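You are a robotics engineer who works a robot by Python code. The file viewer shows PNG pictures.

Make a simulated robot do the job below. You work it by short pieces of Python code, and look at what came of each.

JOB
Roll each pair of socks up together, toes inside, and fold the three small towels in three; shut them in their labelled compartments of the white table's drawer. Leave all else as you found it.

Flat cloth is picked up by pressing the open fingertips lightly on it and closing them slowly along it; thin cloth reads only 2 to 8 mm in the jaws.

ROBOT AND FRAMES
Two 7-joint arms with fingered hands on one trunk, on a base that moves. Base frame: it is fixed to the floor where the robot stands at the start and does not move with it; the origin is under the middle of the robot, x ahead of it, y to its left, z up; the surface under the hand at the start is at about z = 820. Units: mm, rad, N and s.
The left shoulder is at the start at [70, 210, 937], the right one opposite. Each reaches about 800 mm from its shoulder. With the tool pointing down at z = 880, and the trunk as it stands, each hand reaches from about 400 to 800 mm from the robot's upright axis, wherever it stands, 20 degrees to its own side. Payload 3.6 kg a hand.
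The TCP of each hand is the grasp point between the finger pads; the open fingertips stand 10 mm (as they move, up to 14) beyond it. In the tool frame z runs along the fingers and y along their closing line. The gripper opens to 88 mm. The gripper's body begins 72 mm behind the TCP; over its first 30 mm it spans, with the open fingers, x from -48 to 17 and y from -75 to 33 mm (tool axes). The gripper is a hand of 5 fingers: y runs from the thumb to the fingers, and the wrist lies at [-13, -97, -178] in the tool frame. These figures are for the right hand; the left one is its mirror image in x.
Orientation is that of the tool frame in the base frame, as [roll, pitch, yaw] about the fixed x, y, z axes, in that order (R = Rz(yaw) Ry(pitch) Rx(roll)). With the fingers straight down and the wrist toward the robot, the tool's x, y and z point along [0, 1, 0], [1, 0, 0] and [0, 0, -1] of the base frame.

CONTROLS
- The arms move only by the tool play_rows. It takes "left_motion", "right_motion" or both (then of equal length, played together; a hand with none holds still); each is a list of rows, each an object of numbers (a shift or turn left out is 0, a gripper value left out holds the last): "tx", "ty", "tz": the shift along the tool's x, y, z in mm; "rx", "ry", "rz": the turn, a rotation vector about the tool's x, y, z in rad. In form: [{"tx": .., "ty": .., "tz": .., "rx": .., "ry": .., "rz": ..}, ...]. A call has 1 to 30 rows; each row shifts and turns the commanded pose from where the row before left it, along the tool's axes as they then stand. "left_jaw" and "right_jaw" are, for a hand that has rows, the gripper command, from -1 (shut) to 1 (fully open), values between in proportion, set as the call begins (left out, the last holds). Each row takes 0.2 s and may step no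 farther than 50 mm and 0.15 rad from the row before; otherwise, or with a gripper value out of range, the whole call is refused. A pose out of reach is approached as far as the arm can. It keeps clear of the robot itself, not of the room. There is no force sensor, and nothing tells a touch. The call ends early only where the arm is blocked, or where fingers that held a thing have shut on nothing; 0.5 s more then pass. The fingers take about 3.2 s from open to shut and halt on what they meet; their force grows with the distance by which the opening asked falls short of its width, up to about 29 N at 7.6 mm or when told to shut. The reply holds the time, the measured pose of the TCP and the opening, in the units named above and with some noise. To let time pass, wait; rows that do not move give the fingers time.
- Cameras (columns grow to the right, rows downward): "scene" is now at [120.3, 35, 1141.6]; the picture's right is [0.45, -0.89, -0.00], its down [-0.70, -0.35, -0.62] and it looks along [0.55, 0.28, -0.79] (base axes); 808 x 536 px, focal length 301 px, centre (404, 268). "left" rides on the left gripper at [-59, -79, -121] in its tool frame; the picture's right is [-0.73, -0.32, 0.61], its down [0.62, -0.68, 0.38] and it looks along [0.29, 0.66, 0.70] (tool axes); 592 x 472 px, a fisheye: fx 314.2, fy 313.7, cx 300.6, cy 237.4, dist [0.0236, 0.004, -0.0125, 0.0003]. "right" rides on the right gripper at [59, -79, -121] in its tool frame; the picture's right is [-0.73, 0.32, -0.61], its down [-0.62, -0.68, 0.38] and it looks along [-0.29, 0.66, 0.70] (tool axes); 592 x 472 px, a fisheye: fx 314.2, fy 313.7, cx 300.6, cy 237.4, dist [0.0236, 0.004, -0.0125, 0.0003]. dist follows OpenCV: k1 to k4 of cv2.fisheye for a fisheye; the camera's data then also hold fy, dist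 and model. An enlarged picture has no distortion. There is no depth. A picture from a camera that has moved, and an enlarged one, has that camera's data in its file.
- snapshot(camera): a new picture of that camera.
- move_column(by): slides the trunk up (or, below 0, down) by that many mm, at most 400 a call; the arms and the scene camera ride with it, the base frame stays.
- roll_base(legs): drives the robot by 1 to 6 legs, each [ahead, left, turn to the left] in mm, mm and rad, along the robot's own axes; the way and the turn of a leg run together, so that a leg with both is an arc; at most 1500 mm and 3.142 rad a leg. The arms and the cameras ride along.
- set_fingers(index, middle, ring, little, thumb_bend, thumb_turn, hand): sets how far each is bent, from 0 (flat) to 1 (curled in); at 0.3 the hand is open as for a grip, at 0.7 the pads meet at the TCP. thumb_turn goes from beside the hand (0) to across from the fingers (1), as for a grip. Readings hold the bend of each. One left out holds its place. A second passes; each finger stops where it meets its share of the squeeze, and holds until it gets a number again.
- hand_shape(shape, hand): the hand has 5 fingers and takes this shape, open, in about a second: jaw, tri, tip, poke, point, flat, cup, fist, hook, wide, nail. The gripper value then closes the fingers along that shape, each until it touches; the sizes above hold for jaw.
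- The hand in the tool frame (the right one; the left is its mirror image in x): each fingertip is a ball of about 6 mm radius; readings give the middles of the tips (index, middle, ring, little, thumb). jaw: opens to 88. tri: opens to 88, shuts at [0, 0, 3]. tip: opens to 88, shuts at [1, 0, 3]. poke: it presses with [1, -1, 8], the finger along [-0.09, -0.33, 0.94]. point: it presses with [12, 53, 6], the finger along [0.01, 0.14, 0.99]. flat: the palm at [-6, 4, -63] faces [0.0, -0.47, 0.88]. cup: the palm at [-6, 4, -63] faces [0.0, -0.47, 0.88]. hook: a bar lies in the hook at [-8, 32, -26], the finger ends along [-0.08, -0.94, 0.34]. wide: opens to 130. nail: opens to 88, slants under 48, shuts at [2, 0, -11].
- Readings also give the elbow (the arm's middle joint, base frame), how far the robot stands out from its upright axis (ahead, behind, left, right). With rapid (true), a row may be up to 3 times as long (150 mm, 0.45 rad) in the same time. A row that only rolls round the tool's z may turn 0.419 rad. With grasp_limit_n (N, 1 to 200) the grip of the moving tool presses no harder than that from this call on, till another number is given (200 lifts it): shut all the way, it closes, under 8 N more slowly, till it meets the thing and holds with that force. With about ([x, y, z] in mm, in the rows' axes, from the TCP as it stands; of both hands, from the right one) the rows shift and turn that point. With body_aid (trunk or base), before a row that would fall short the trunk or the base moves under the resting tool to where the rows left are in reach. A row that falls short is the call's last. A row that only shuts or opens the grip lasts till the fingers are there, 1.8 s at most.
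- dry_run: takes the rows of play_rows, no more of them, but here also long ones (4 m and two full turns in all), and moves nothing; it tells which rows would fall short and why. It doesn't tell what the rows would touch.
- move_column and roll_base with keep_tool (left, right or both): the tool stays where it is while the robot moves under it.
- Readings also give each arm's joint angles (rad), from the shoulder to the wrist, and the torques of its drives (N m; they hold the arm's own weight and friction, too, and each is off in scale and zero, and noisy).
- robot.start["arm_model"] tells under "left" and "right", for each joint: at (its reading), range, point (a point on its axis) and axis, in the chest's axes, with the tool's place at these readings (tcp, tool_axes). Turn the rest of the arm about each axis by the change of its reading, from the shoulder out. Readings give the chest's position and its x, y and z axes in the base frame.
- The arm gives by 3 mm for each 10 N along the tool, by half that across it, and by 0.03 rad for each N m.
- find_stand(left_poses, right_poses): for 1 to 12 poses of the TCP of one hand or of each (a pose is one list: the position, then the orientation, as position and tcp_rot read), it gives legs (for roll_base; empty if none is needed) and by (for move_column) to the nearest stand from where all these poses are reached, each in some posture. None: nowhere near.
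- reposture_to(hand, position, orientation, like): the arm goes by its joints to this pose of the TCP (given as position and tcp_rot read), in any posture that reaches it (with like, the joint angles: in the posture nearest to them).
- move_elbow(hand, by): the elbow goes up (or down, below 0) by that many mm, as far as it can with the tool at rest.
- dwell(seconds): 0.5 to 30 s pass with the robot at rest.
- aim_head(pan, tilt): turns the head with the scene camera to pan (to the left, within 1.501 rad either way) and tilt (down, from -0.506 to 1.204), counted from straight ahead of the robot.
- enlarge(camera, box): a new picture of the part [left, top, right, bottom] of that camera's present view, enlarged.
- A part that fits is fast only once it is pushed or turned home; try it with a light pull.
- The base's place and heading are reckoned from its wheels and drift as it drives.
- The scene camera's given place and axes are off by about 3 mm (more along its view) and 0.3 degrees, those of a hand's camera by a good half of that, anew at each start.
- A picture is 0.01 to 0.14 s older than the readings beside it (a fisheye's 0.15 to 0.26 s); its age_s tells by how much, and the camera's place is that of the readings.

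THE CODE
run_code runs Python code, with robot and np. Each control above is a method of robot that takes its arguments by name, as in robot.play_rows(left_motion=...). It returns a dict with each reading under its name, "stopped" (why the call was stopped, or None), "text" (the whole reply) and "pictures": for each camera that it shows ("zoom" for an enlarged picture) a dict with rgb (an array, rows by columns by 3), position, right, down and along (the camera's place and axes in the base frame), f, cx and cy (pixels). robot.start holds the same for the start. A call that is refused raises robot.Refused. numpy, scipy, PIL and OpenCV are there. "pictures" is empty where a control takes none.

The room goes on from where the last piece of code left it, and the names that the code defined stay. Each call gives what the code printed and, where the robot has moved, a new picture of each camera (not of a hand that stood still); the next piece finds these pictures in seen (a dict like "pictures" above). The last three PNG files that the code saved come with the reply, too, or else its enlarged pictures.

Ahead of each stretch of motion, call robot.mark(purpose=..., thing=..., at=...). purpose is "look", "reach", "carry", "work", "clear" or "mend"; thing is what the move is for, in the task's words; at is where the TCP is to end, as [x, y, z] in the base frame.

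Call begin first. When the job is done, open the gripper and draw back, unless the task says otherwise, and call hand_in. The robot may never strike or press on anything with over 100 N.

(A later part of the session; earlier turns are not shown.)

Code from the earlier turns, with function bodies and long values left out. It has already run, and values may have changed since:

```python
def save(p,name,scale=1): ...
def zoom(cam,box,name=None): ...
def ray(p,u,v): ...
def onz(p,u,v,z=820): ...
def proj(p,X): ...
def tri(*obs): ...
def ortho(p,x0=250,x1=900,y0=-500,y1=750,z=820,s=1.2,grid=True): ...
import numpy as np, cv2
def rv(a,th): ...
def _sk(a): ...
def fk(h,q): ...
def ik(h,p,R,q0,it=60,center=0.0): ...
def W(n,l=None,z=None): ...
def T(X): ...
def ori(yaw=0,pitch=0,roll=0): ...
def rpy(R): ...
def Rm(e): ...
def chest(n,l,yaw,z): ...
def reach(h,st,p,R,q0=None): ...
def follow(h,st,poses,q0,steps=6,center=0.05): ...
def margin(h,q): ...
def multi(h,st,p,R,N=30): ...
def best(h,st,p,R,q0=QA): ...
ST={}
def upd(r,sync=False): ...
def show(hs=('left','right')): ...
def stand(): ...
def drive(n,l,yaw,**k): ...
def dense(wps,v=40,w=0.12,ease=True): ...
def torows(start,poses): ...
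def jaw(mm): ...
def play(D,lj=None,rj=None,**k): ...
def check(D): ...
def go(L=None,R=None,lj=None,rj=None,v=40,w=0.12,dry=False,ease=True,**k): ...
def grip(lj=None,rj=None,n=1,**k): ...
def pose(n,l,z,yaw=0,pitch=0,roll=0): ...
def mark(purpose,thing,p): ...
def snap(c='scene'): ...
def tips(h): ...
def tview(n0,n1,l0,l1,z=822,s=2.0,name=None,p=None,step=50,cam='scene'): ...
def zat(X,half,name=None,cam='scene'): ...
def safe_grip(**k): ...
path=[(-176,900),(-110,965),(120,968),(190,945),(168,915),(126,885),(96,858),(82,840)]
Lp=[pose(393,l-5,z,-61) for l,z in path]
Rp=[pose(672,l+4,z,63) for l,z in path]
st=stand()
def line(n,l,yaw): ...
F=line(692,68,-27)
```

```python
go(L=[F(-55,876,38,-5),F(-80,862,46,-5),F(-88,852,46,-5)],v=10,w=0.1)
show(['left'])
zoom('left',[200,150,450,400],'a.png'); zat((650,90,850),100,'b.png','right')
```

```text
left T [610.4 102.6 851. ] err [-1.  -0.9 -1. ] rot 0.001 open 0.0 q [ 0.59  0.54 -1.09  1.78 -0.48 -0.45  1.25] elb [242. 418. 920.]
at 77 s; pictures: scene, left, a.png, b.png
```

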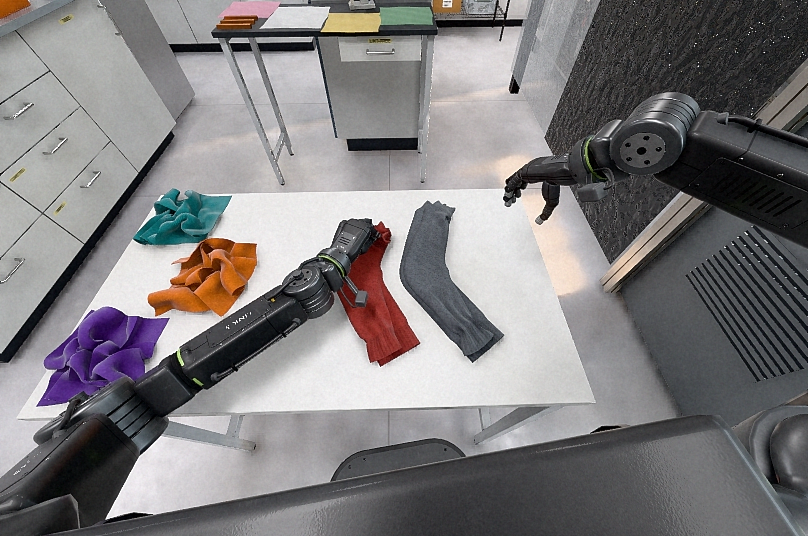

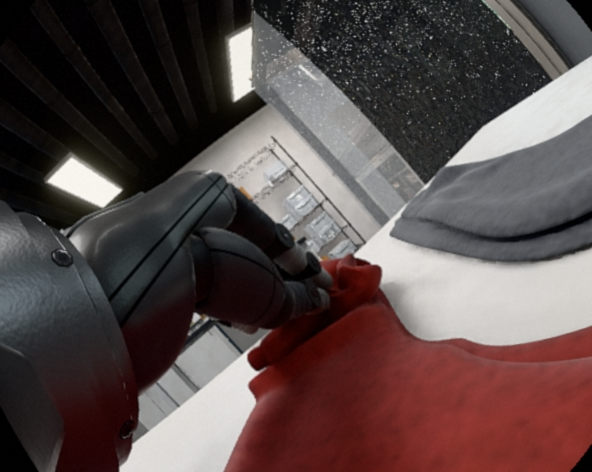

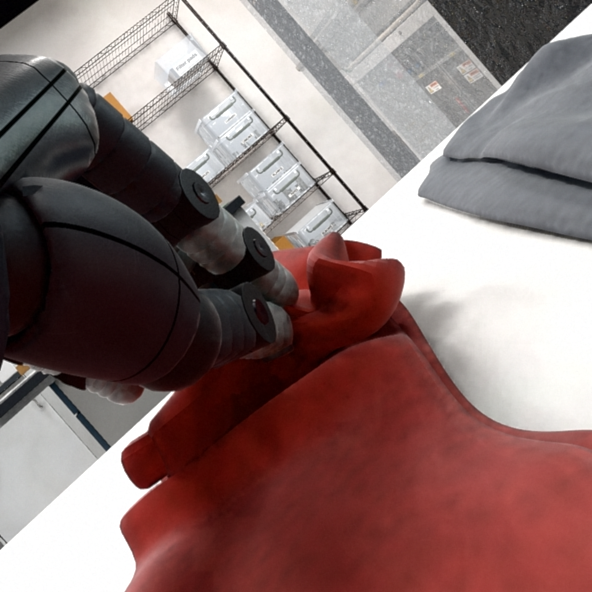

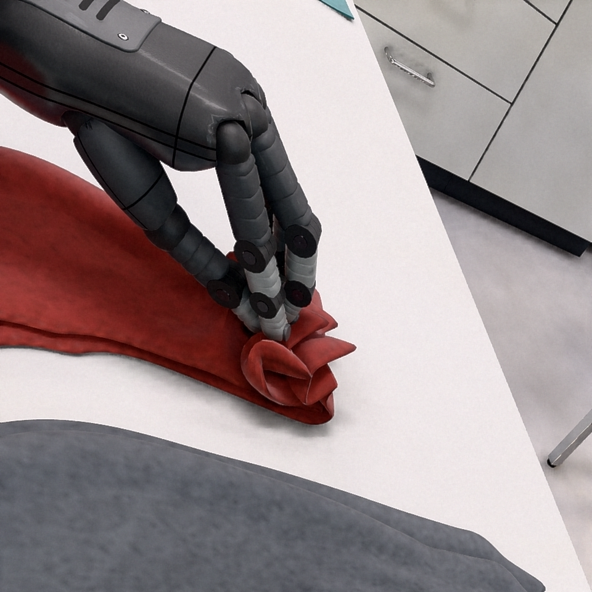

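```python
mark('work','red socks, first turn',F(-70,890))
grip(lj=22,n=4)
go(L=[F(-100,872,36,-5),F(-80,900,10,-5)],v=15,w=0.12)
show(['left'])
zat((650,90,840),80,'b.png','right'); zat((640,95,840),90,'a.png','left')
tview(520,760,0,220,z=835,s=2.5,name='c.png',cam='right')
```

```text
left T [617.3  99.  899.2] err [-1.1 -0.9 -0.8] rot 0.004 open 22.5 q [ 1.26  0.49 -1.45  1.74  0.74 -0.96  0.81] elb [ 351.  415. 1060.]
at 81 s; pictures: scene, left, b.png, a.png, c.png
```

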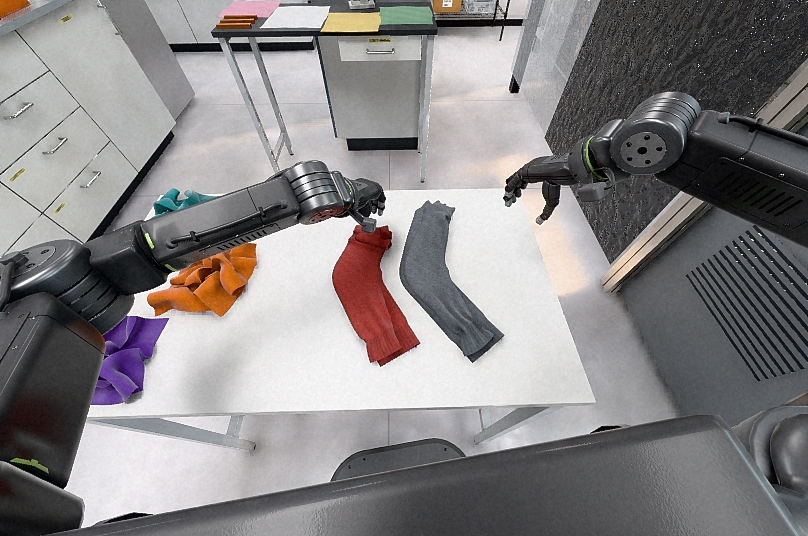

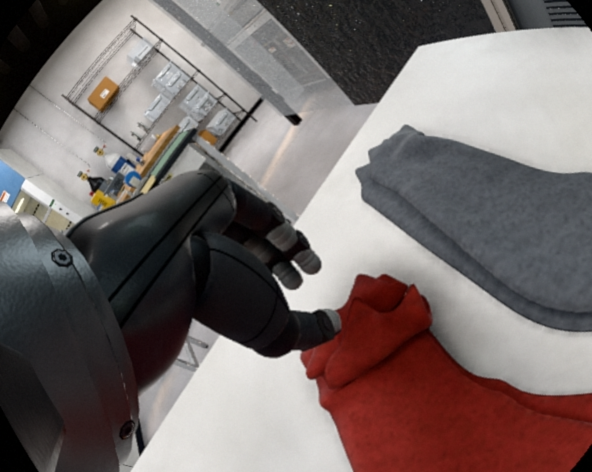

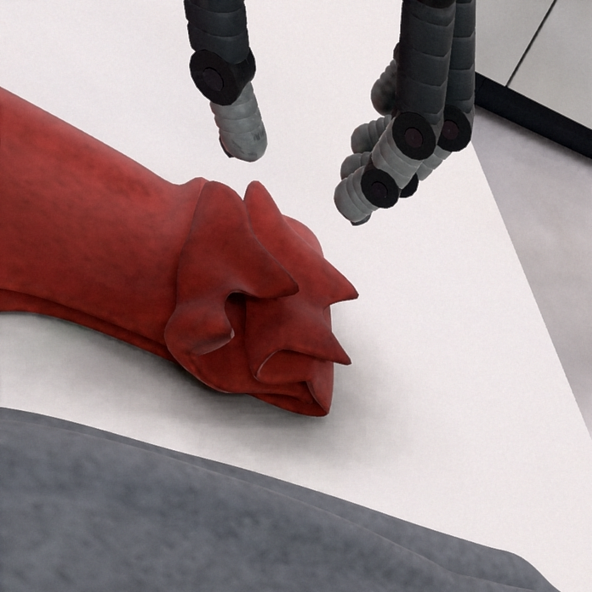

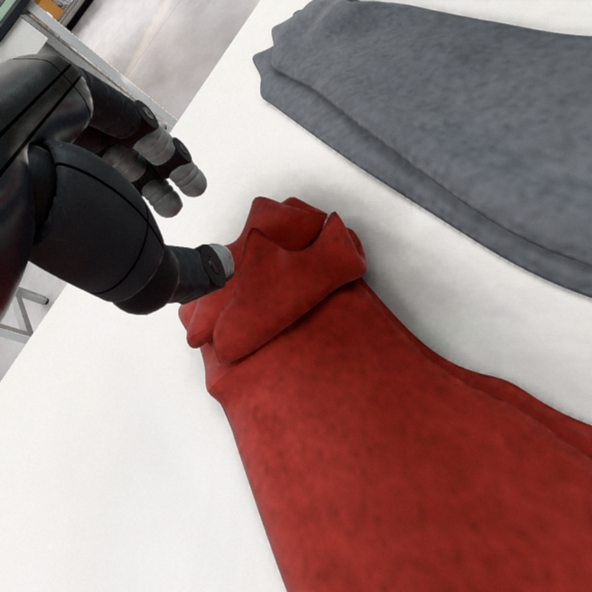

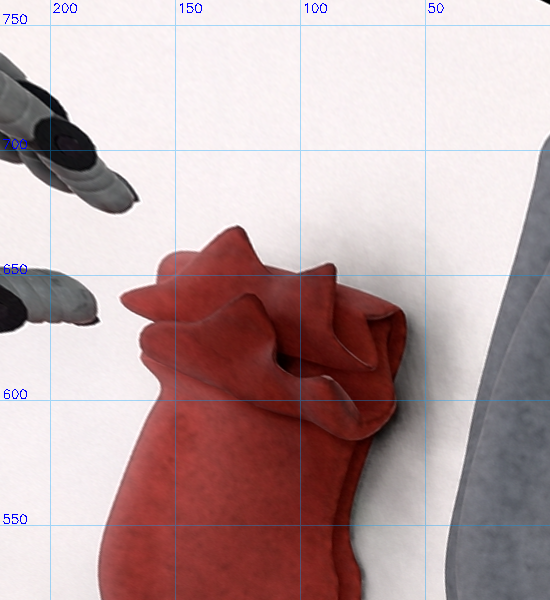

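```python
r=upd(robot.hand_shape(shape='flat',hand='left')); print(ST['left_fingertips'],ST['left_bend']); print(tips('left'))
zr=zat((650,90,870),130,'b.png','right')
zs=zat((630,100,850),100,'a.png')
```

```text
[[-10.2, 76.4, -17.6], [10.1, 86.2, -12.7], [26.4, 76.9, -15.0], [45.7, 57.1, -23.4], [-40.5, 44.5, -38.4]] [0.05, 0.03, 0.05, 0.12, 0.33, 0.13]
[[677.42  57.33 930.13]
 [695.97  70.7  927.07]
 [694.8   89.56 927.73]
 [684.8  116.24 932.56]
 [632.44  46.1  944.94]]
at 82 s; pictures: scene, left, b.png, a.png
```

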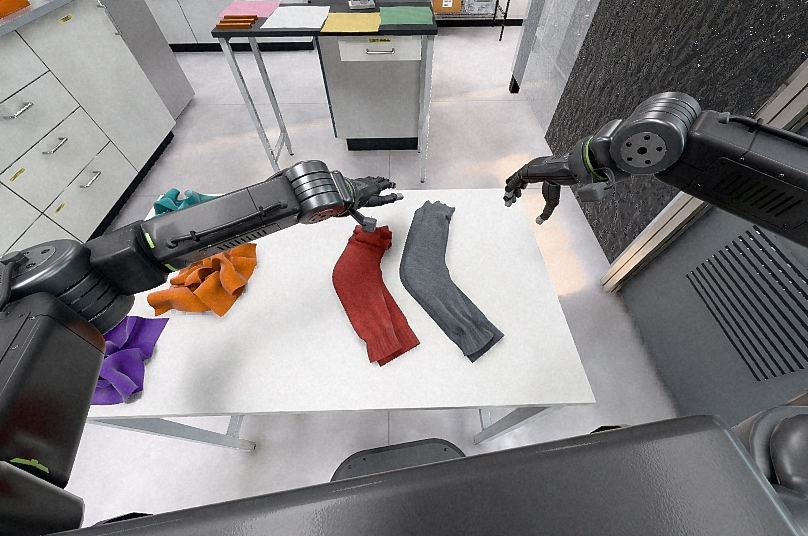

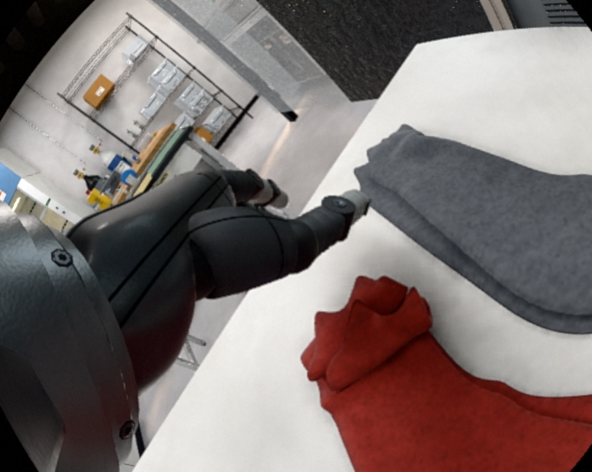

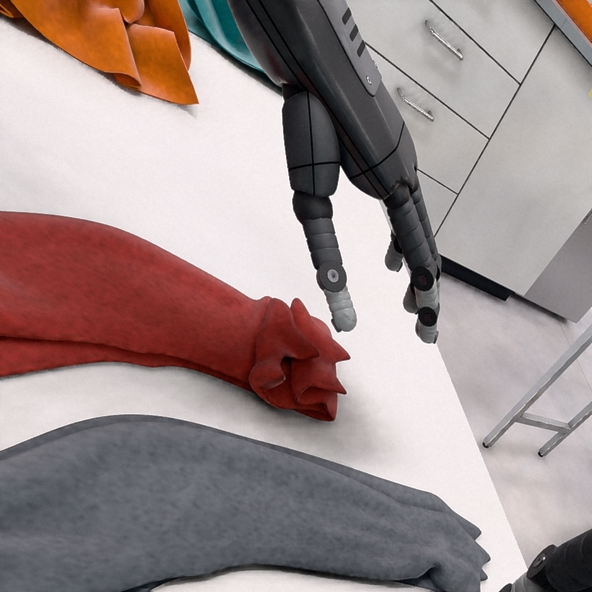

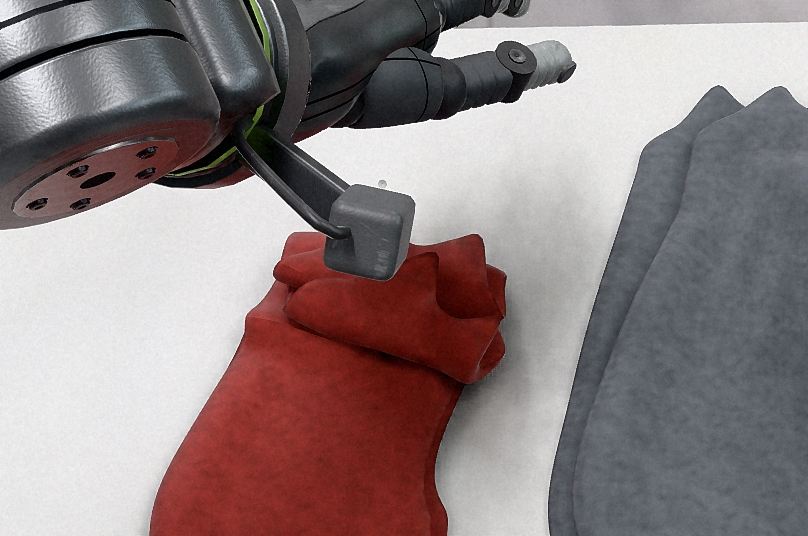

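```python
def tt(*o):
    X,e=tri(*o); return T(X).round(1),e
print('lower horn',tt((zr,346,393),(zs,482,236)))
print('upper horn',tt((zr,319,354),(zs,433,254)))
print('near right',tt((zr,262,392),(zs,475,383)))
print('near left',tt((zr,266,298),(zs,286,312)))
print('left lower corner',tt((zr,296,298),(zs,274,271)))
print('far right bottom',T(onz(zr,333,420,826)),'far left',T(onz(zs,292,234,835)), 'far right',T(onz(zs,505,270,835)))
```

```text
lower horn (array([645.1,  72.5, 849.6]), [1.3, 1.3])
upper horn (array([625.8,  89.8, 861.1]), [1.3, 1.3])
near right (array([592.4,  76.1, 830.5]), [0.7, 0.7])
near left (array([608.6, 143.4, 849.4]), [2.0, 2.0])
left lower corner (array([629.1, 149.3, 851.1]), [0.6, 0.6])
far right bottom [642.01  67.16 826.  ] far left [663.78 147.13 835.  ] far right [642.84  64.6  835.  ]
at 82 s; pictures: none, as the robot has not moved
```

```python
r=upd(robot.set_fingers(index=0.5,middle=0.5,ring=0.5,little=0.42,hand='left')); print(ST['left_fingertips'],ST['left_bend'])
```

```text
[[-4.5, 28.7, 3.0], [10.1, 31.0, 5.1], [24.1, 31.7, 1.6], [41.3, 37.1, -11.2], [-34.7, 46.9, -40.2]] [0.49, 0.46, 0.46, 0.43, 0.34, 0.21]
at 83 s; pictures: scene, left
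```

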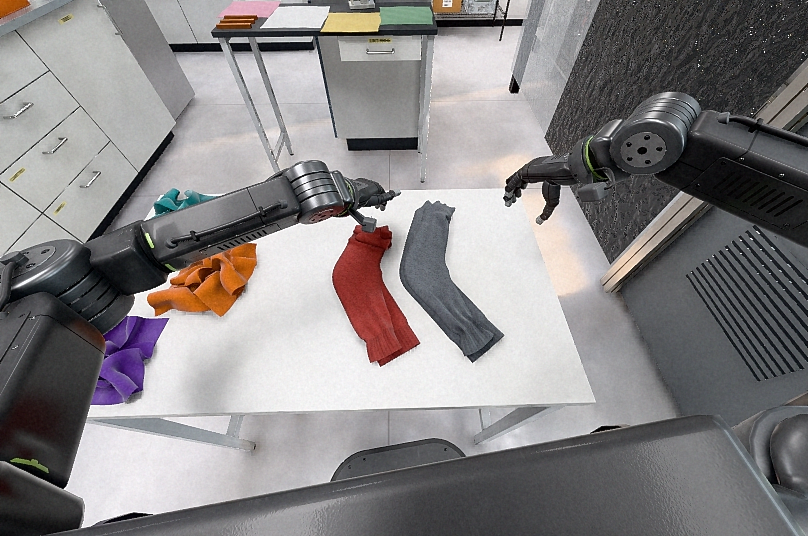

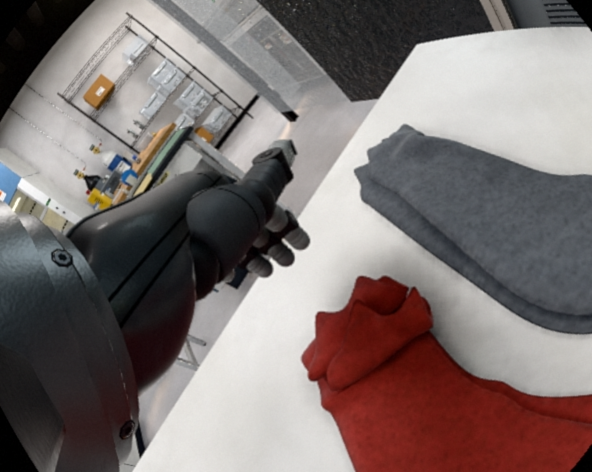

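```python
RK=np.array([12,30.5,4.])
def at(pt,tool=None):
    tool=RK if tool is None else tool
    return (pt[0]-pt[1]@tool,pt[1])
G=line(650,106,-16)
mark('work','red socks, roll',at(G(-85,852,10)))
go(L=[at(G(24,880,-5,0,3)),at(G(20,840,-12,0,3)),at(G(14,828.5,-12,0,3))],v=[25,18,10])
show(['left']); print(tips('left'))
go(L=[at(G(0,828.5,-12,0,3)),at(G(-12,842,-10,0,3)),at(G(-26,857,-6,0,4)),at(G(-42,864,-2,0,5))],v=7)
zat((620,100,850),90,'a.png','right')
go(L=[at(G(-62,864,4,0,7)),at(G(-82,857,10,0,9))],v=7)
zat((600,110,850),90,'b.png','right')
```

```text
left T [632.   96.3 838. ] err [-0.5 -0.6 -0.8] rot 0.003 open 40.1 q [ 1.27  0.23 -1.46  1.3   0.97 -1.2   0.77] elb [ 381.  341. 1054.]
[[656.34  86.17 829.59]
 [660.11 100.08 829.2 ]
 [664.13 113.72 832.12]
 [676.54 126.42 840.83]
 [676.94  50.19 867.49]]
at 90 s; pictures: scene, left, a.png, b.png
```

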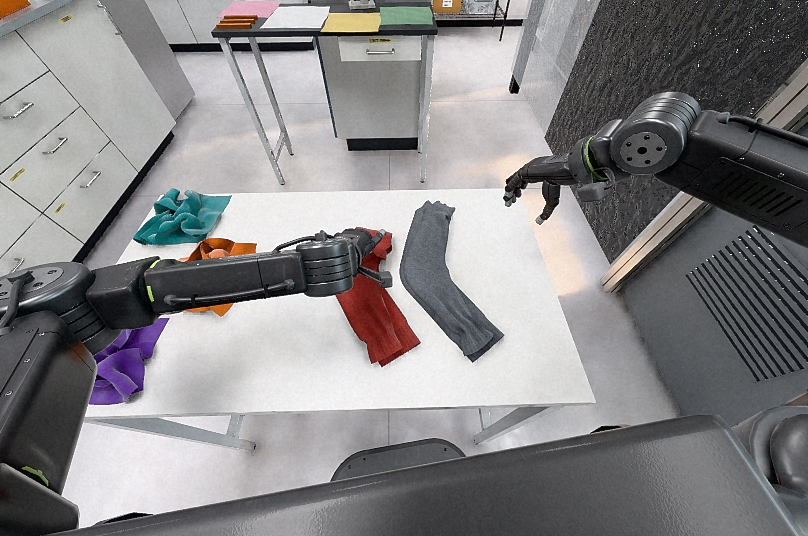

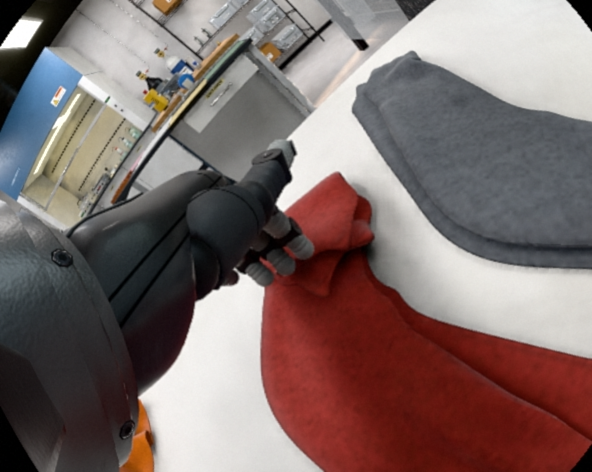

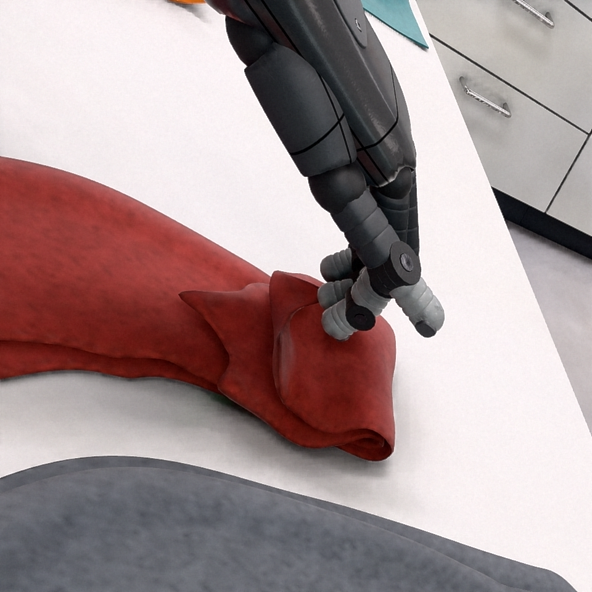

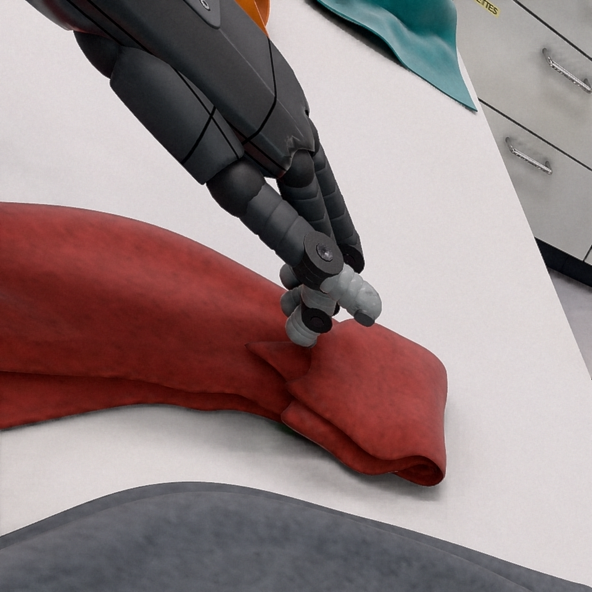

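```python
mark('reach','red socks, toes',pose(585,112,885))
go(L=pose(575,112,890,-12,0),lj=66,v=15)
upd(robot.dwell(seconds=0.8))
print(ST['left_shape'],ST['left_fingertips'])
zr=zat((590,110,840),90,'b.png','right'); zl=zat((590,110,840),110,'a.png','left')
tview(480,700,20,230,z=835,s=2.5,name='c.png',cam='right')
```

```text
flat [[-10.6, 80.7, -20.6], [9.2, 89.5, -17.2], [26.2, 82.1, -19.6], [45.8, 61.7, -28.8], [-34.5, 47.4, -40.1]]
at 92 s; pictures: scene, left, b.png, a.png, c.png
```

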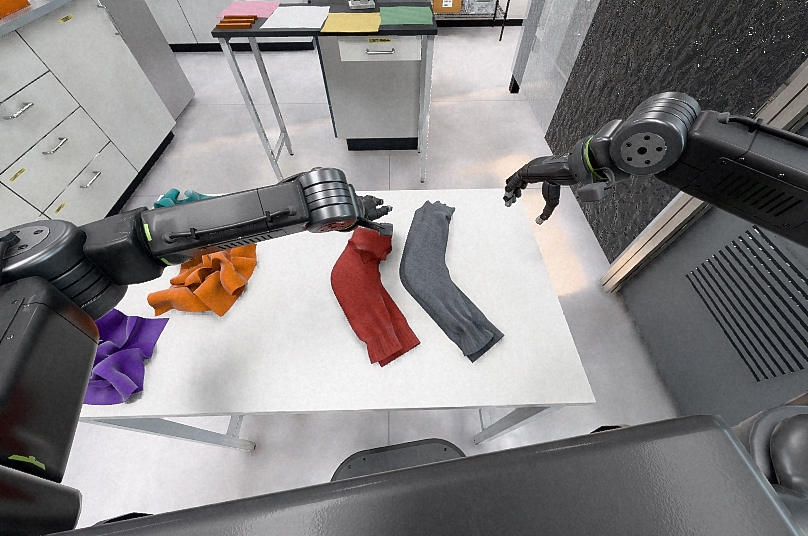

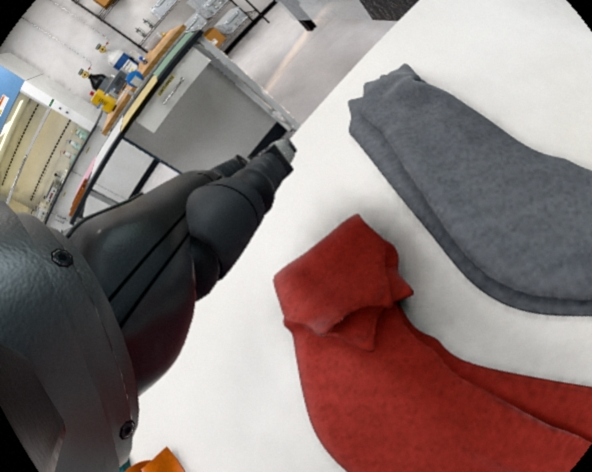

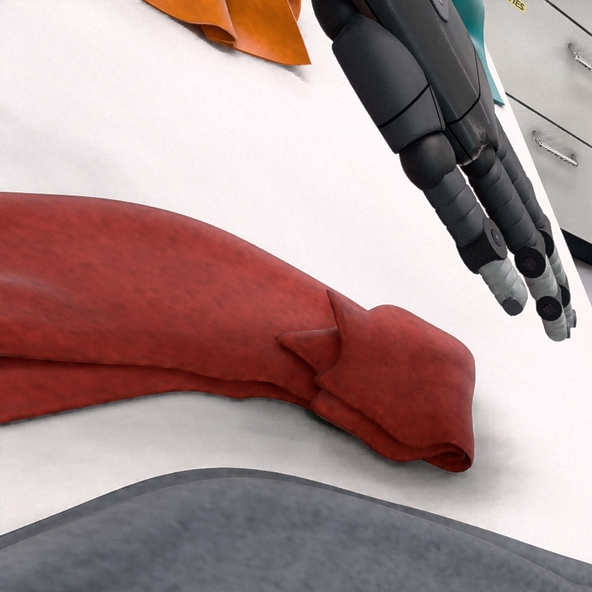

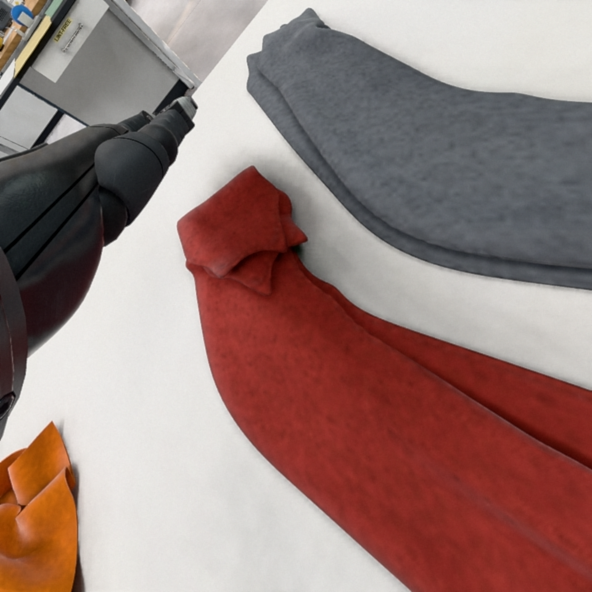

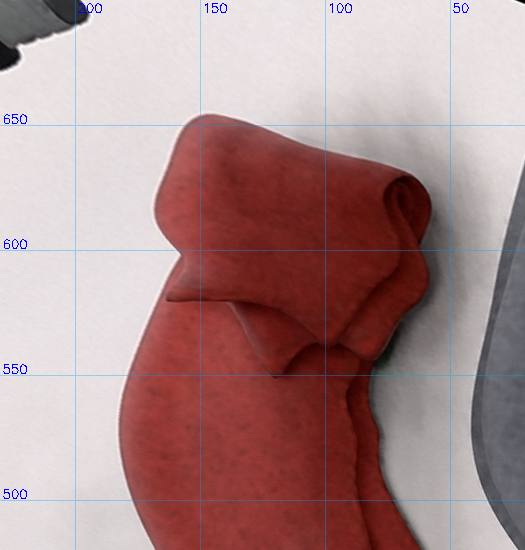

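```python
upd(robot.hand_shape(shape='jaw',hand='left'))
G=line(641,108,-12)
def tipy(op): return op/2+6
def JP(G,sf,zf,op,pitch,side=-6,dyaw=0):
    """pose with the fingertips' middle at s=sf, z=zf for opening op"""
    return at(G(sf,zf,pitch,side,dyaw),np.array([0,tipy(op),3.]))
mark('work','red socks, tuck the toes',JP(G,6,828.5,14,-20))
go(L=[JP(G,12,860,88,-5),JP(G,10,828.5,88,-5)],v=[20,12])
show(['left']); print(tips('left'))
zat((600,110,840),90,'a.png','right')
ops=np.linspace(88,14,14)[1:]
D={'left':[JP(G,10-4*(88-o)/74,828.5,o,-np.degrees(np.arcsin(min(0.3,8/(o+12))))) for o in ops]}
print(check(D)[0])
try: play(D,lj=14)
except RuntimeError: pass
show(['left']); print(tips('left'))
zat((620,110,840),90,'b.png','right')
```

```text
left T [600.5 109.6 836.1] err [-0.5 -0.8  0.3] rot 0.006 open 81.5 q [ 1.29  0.38 -1.57  1.6   0.83 -1.15  1.02] elb [ 366.  385. 1060.]
[[647.76  93.94 829.18]
 [651.53 108.67 828.87]
 [653.67 122.02 831.79]
 [657.07 133.82 847.52]
 [551.56 119.48 840.13]]
True
left T [633.6 102.8 835.2] err [-0.8 -0.5 -0.1] rot 0.006 open 9.2 q [ 1.34  0.18 -1.55  1.18  1.14 -1.2   0.72] elb [ 389.  328. 1072.]
[[639.33  95.78 829.47]
 [644.67 109.97 828.78]
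 [643.13 124.33 833.9 ]
 [649.85 135.25 842.94]
 [620.56 105.71 836.1 ]]
at 98 s; pictures: scene, left, a.png, b.png
```

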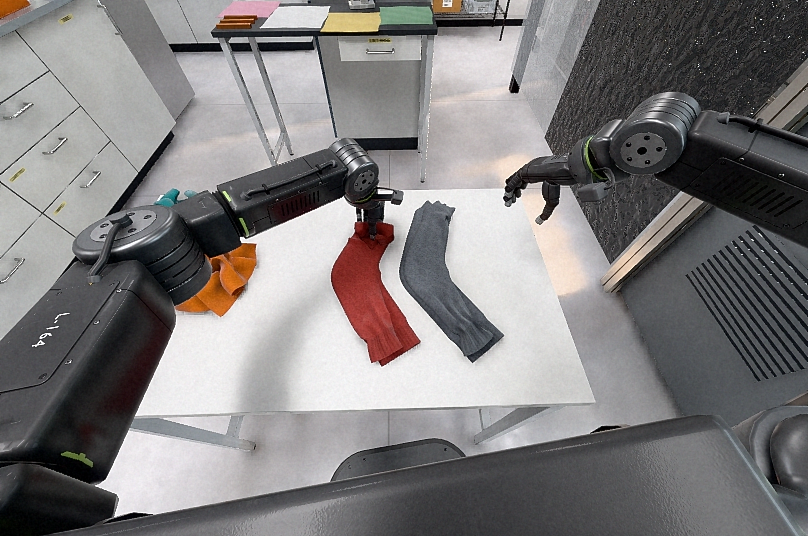

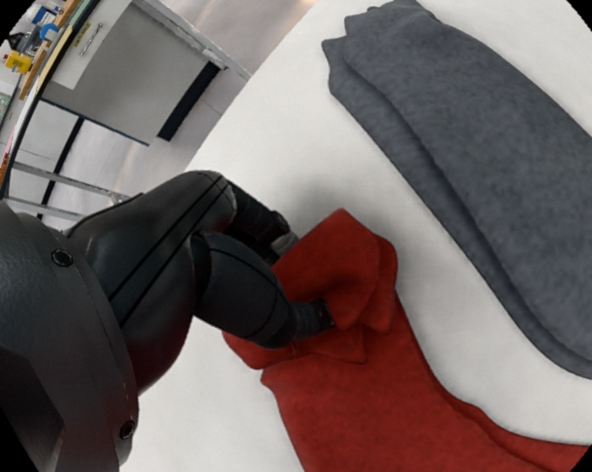

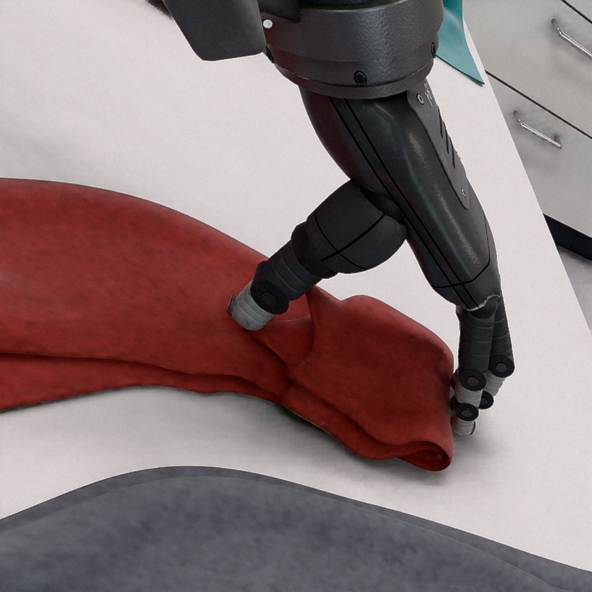

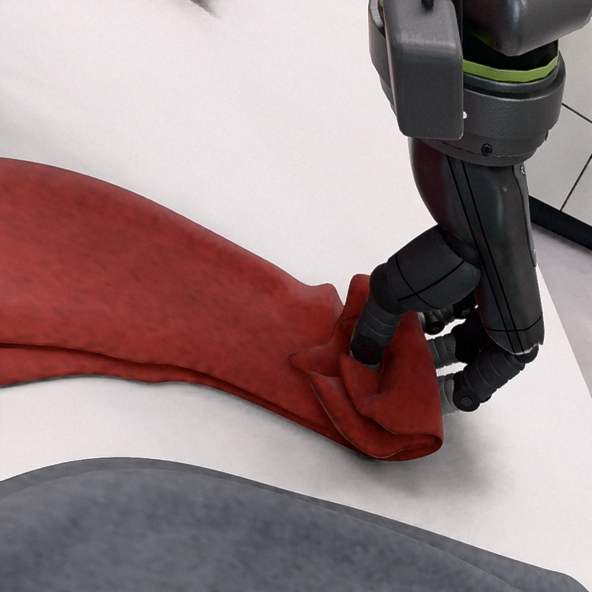

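```python
mark('work','red socks, roll',G(-50,850))
go(L=[G(-10,850,0,-6),G(-20,862,22,-6),G(-36,860,42,-5,2)],v=8,w=0.1,lj=2)
zat((600,110,850),90,'a.png','right'); zoom('left',[200,150,450,400],'c.png')
go(L=[G(-52,850,47,-4,4)],v=8,w=0.1)
show(['left'])
zat((600,110,850),90,'b.png','right')
```

```text
left T [588.5 113.8 850.3] err [-0.8 -1.1  0.3] rot 0.005 open 1.1 q [ 0.9   0.54 -1.61  1.89 -0.64 -1.14  1.71] elb [294. 422. 968.]
at 103 s; pictures: scene, left, a.png, c.png, b.png
```

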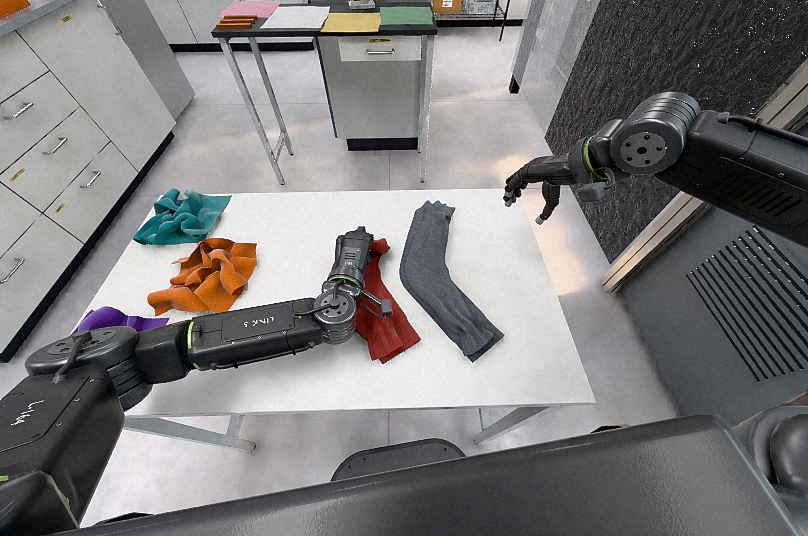

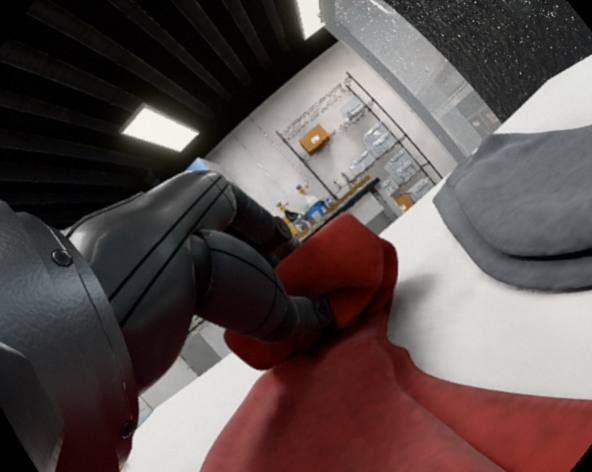

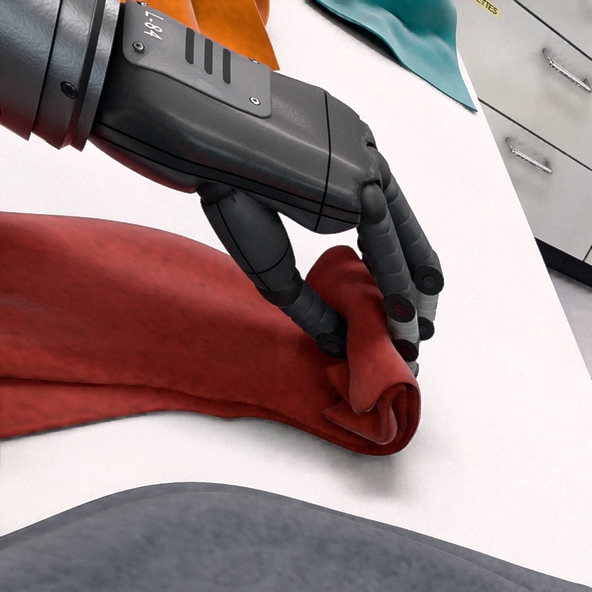

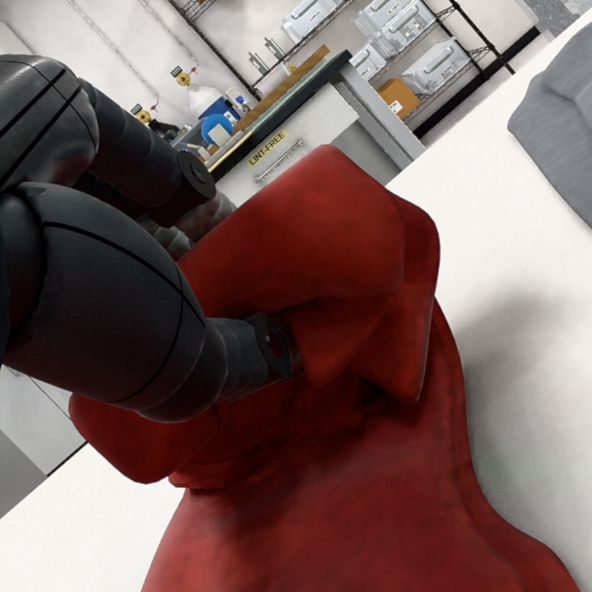

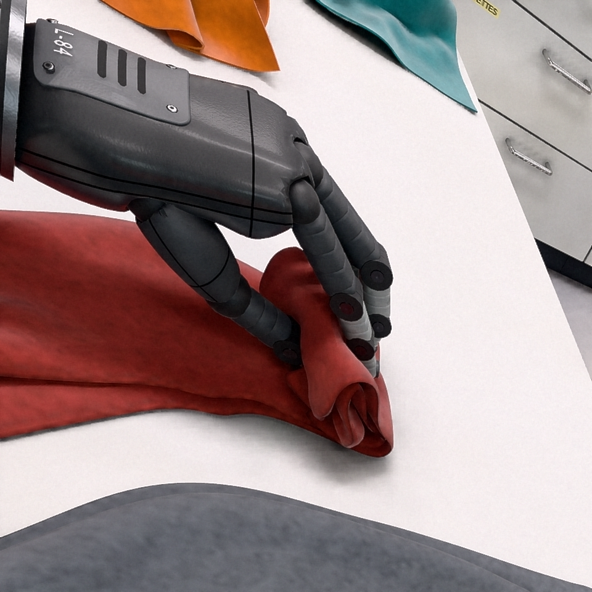

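```python
go(L=[G(-60,851,45,-4,4),G(-72,858,42,-3,4),G(-84,872,36,-2,4)],v=5,w=0.1,lj=40)
zat((600,110,850),90,'a.png','right')
go(L=[G(-75,895,10,0,8)],v=14,w=0.13,lj=70)
zr=zat((590,110,850),90,'b.png','right')
tview(480,700,20,230,z=838,s=2.5,name='c.png',cam='left')
```

```text
at 108 s; pictures: scene, left, a.png, b.png, c.png
```

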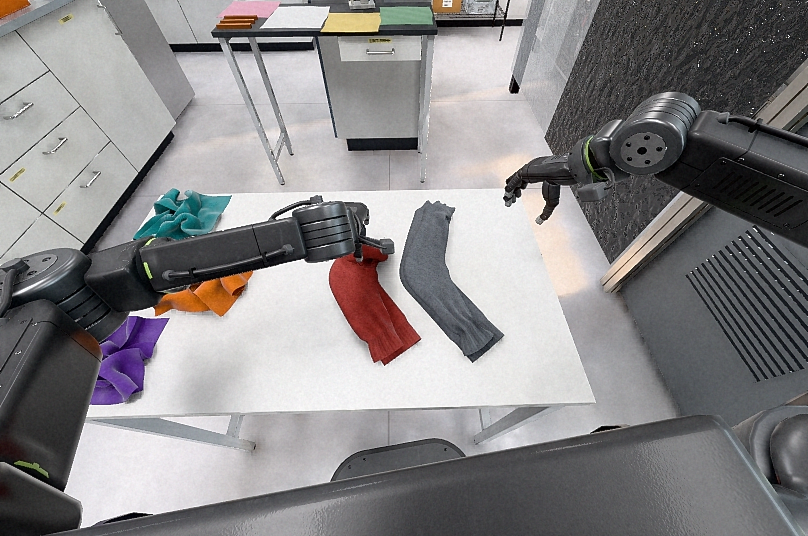

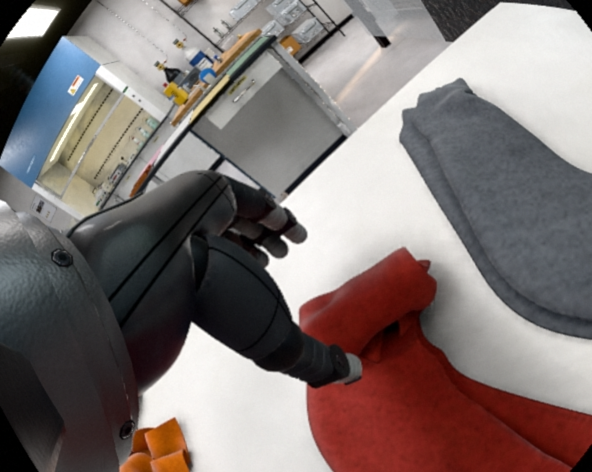

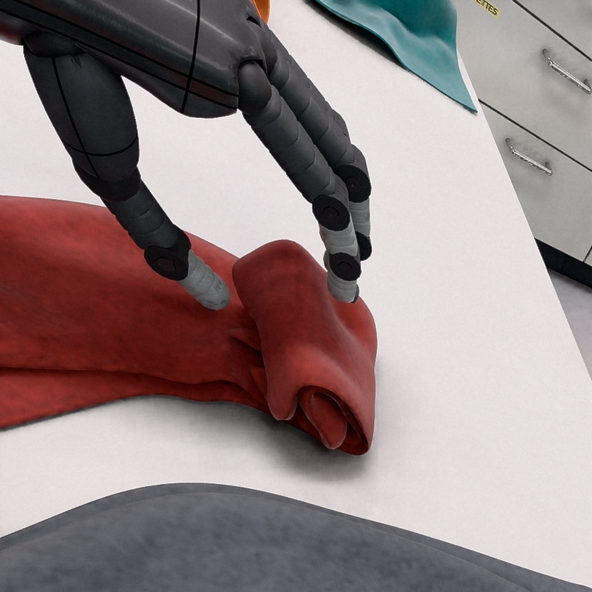

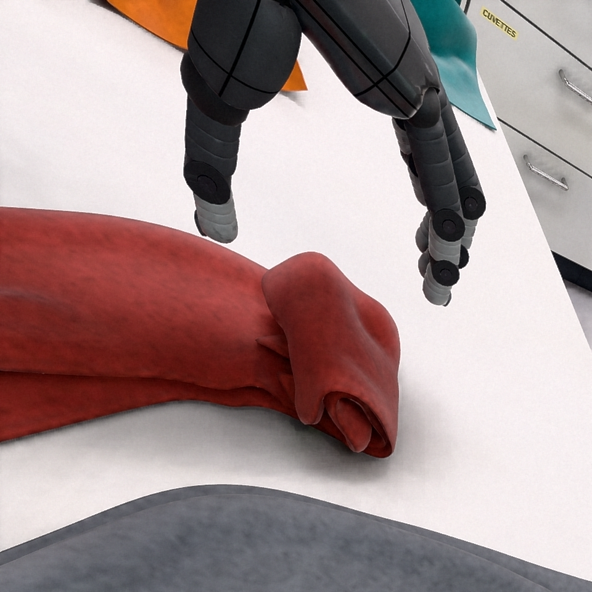

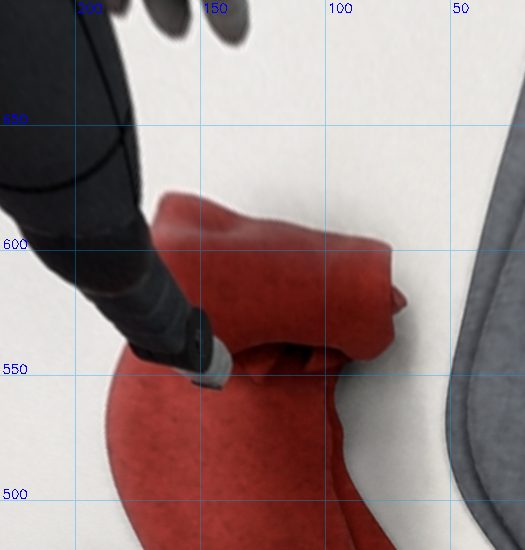

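```python
def stroke(h,G,w,hh,p0=-32,p1=47,op1=6,adv=50,dy=6,nudge=32,look=None,lift=0):
    sd=-6 if h=='left' else 6; K='L' if h=='left' else 'R'; J='lj' if h=='left' else 'rj'
    op0=min(88,w+16); pa=-np.degrees(np.arcsin(min(0.5,(hh*0.5)/(op0+12))))
    go(**{K:[JP(G,14,826+hh+8,op0,pa,sd),JP(G,10,828.5,op0,pa,sd)],J:op0},v=[22,13],w=0.14)
    n=int(np.ceil((op0-op1)/5.5)); sf1=-w*0.38
    D={h:[JP(G,10+(sf1-10)*k/n,828.5+1.5*k/n,op0+(op1-op0)*k/n,pa+(p0-pa)*k/n,sd) for k in range(1,n+1)]}
    assert check(D)[0]
    try: play(D,**{J:op1})
    except RuntimeError: pass
    if look: look('a.png')
    s0=sf1-8
    go(**{K:[G(s0-0.1*adv,850+lift*.5,p0+24,sd),G(s0-0.35*adv,861+lift,20,sd,dy*.3),G(s0-0.68*adv,861+lift,p1-6,sd,dy*.7),G(s0-adv,851+lift*.8,p1,sd,dy)]},v=10,w=0.13)
    if look: look('b.png')
    s1=s0-adv
    go(**{K:[G(s1-0.25*nudge,852+lift,p1-2,sd,dy),G(s1-0.62*nudge,859+lift,p1-5,sd,dy),G(s1-nudge,874+lift*1.3,p1-11,sd,dy),G(s1-nudge+8,897+lift*1.3,8,sd,dy)],J:60},v=[5,5,6,16],w=0.13)
    show([h])
G=line(603,119,-6)
mark('work','red socks, roll',G(-100,895))
stroke('left',G,48,34,dy=8,look=lambda n: zat((565,120,850),90,n,'right'))
zr=zat((540,120,850),90,'c.png','right')
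```

```text
left hand would fall short: row 12, 13 (row 12: the arm would meet the robot's body; short by 7.0 mm and 0.122 rad; another posture of the arm reaches the last pose; with body_aid the robot looks for a place from which the rows are in reach)
left fingertips at the last pose, as now bent (base frame): [[525.0, -18.0, 894.0], [527.0, -4.0, 895.0], [525.0, 12.0, 896.0], [527.0, 24.0, 907.0], [507.0, -8.0, 893.0]]
Traceback (most recent call last):
  File "code40", line 19, in <module>
    stroke('left',G,48,34,dy=8,look=lambda n: zat((565,120,850),90,n,'right'))
    ~~~~~~^^^^^^^^^^^^^^^^^^^^^^^^^^^^^^^^^^^^^^^^^^^^^^^^^^^^^^^^^^^^^^^^^^^^
  File "code40", line 15, in stroke
    go(**{K:[G(s1-0.25*nudge,852+lift,p1-2,sd,dy),G(s1-0.62*nudge,859+lift,p1-5,sd,dy),G(s1-nudge,874+lift*1.3,p1-11,sd,dy),G(s1-nudge+8,897+lift*1.3,8,sd,dy)],J:60},v=[5,5,6,16],w=0.13)
    ~~^^^^^^^^^^^^^^^^^^^^^^^^^^^^^^^^^^^^^^^^^^^^^^^^^^^^^^^^^^^^^^^^^^^^^^^^^^^^^^^^^^^^^^^^^^^^^^^^^^^^^^^^^^^^^^^^^^^^^^^^^^^^^^^^^^^^^^^^^^^^^^^^^^^^^^^^^^^^^^^^^^^^^^^^^^^^^^^^^^^^
RuntimeError: unreachable
at 116 s; pictures: scene, left, a.png, b.png
```

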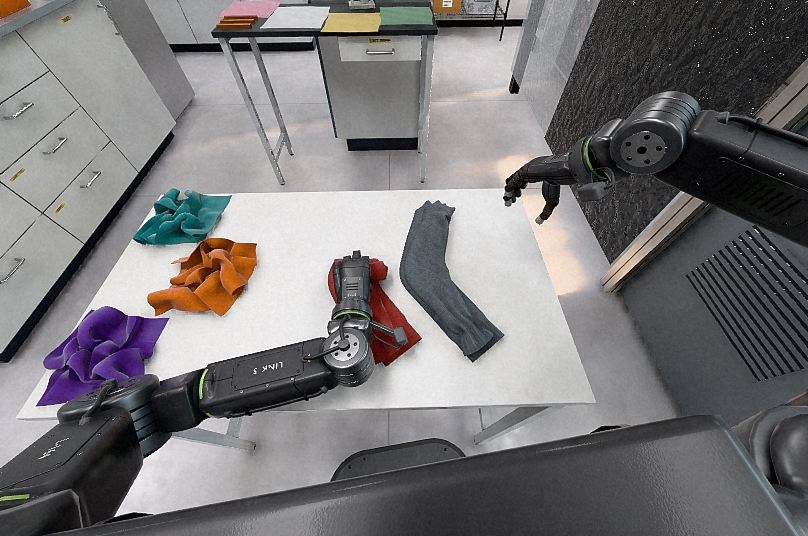

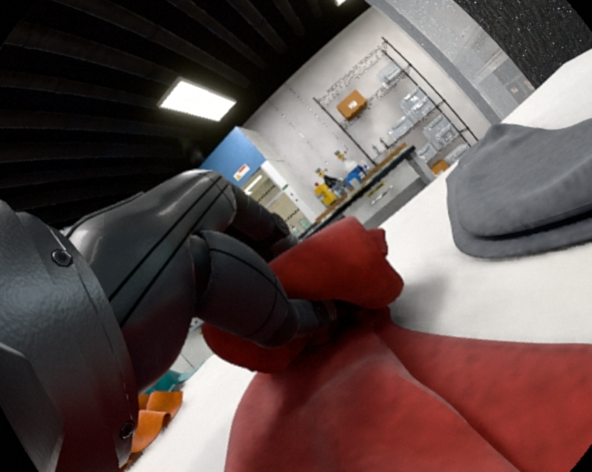

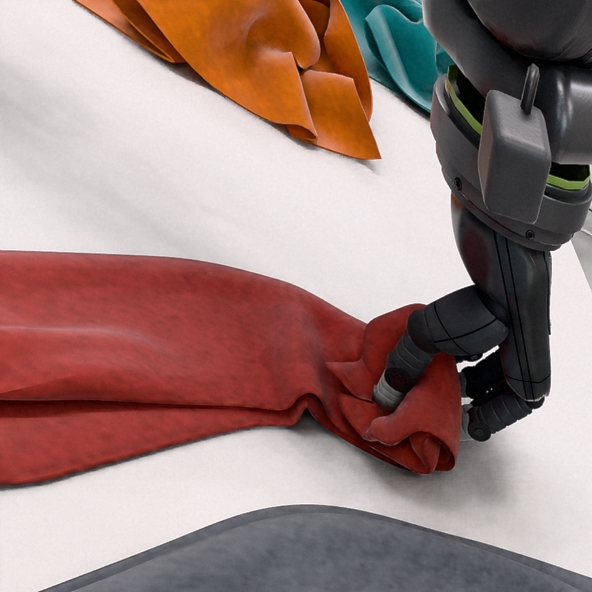

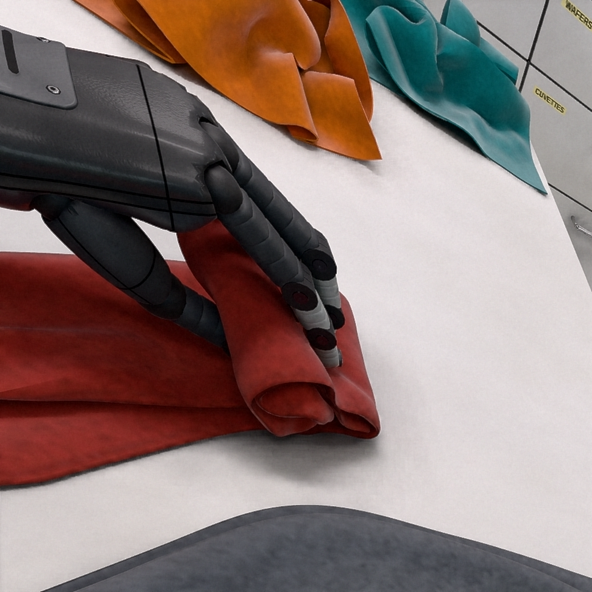

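```python
s1=-48*0.38-8-50
wp=[G(s1-6,852,44,-6,6),G(s1-16,859,38,-6,4),G(s1-26,876,28,-6,0),G(s1-22,905,12,10,-10),pose(500,290,950,-60,0)]
go(L=wp,dry=True,v=[5,5,6,14,30])
mark('clear','red socks, roll',wp[-1])
go(L=wp,lj=60,v=[5,5,6,14,30])
zr=zat((530,120,850),90,'a.png','right'); zat((520,120,850),90,'b.png','left')
V=tview(320,620,0,230,z=838,s=2.5,name='c.png')
```

```text
18 rows ok
at 120 s; pictures: scene, left, a.png, b.png, c.png
```

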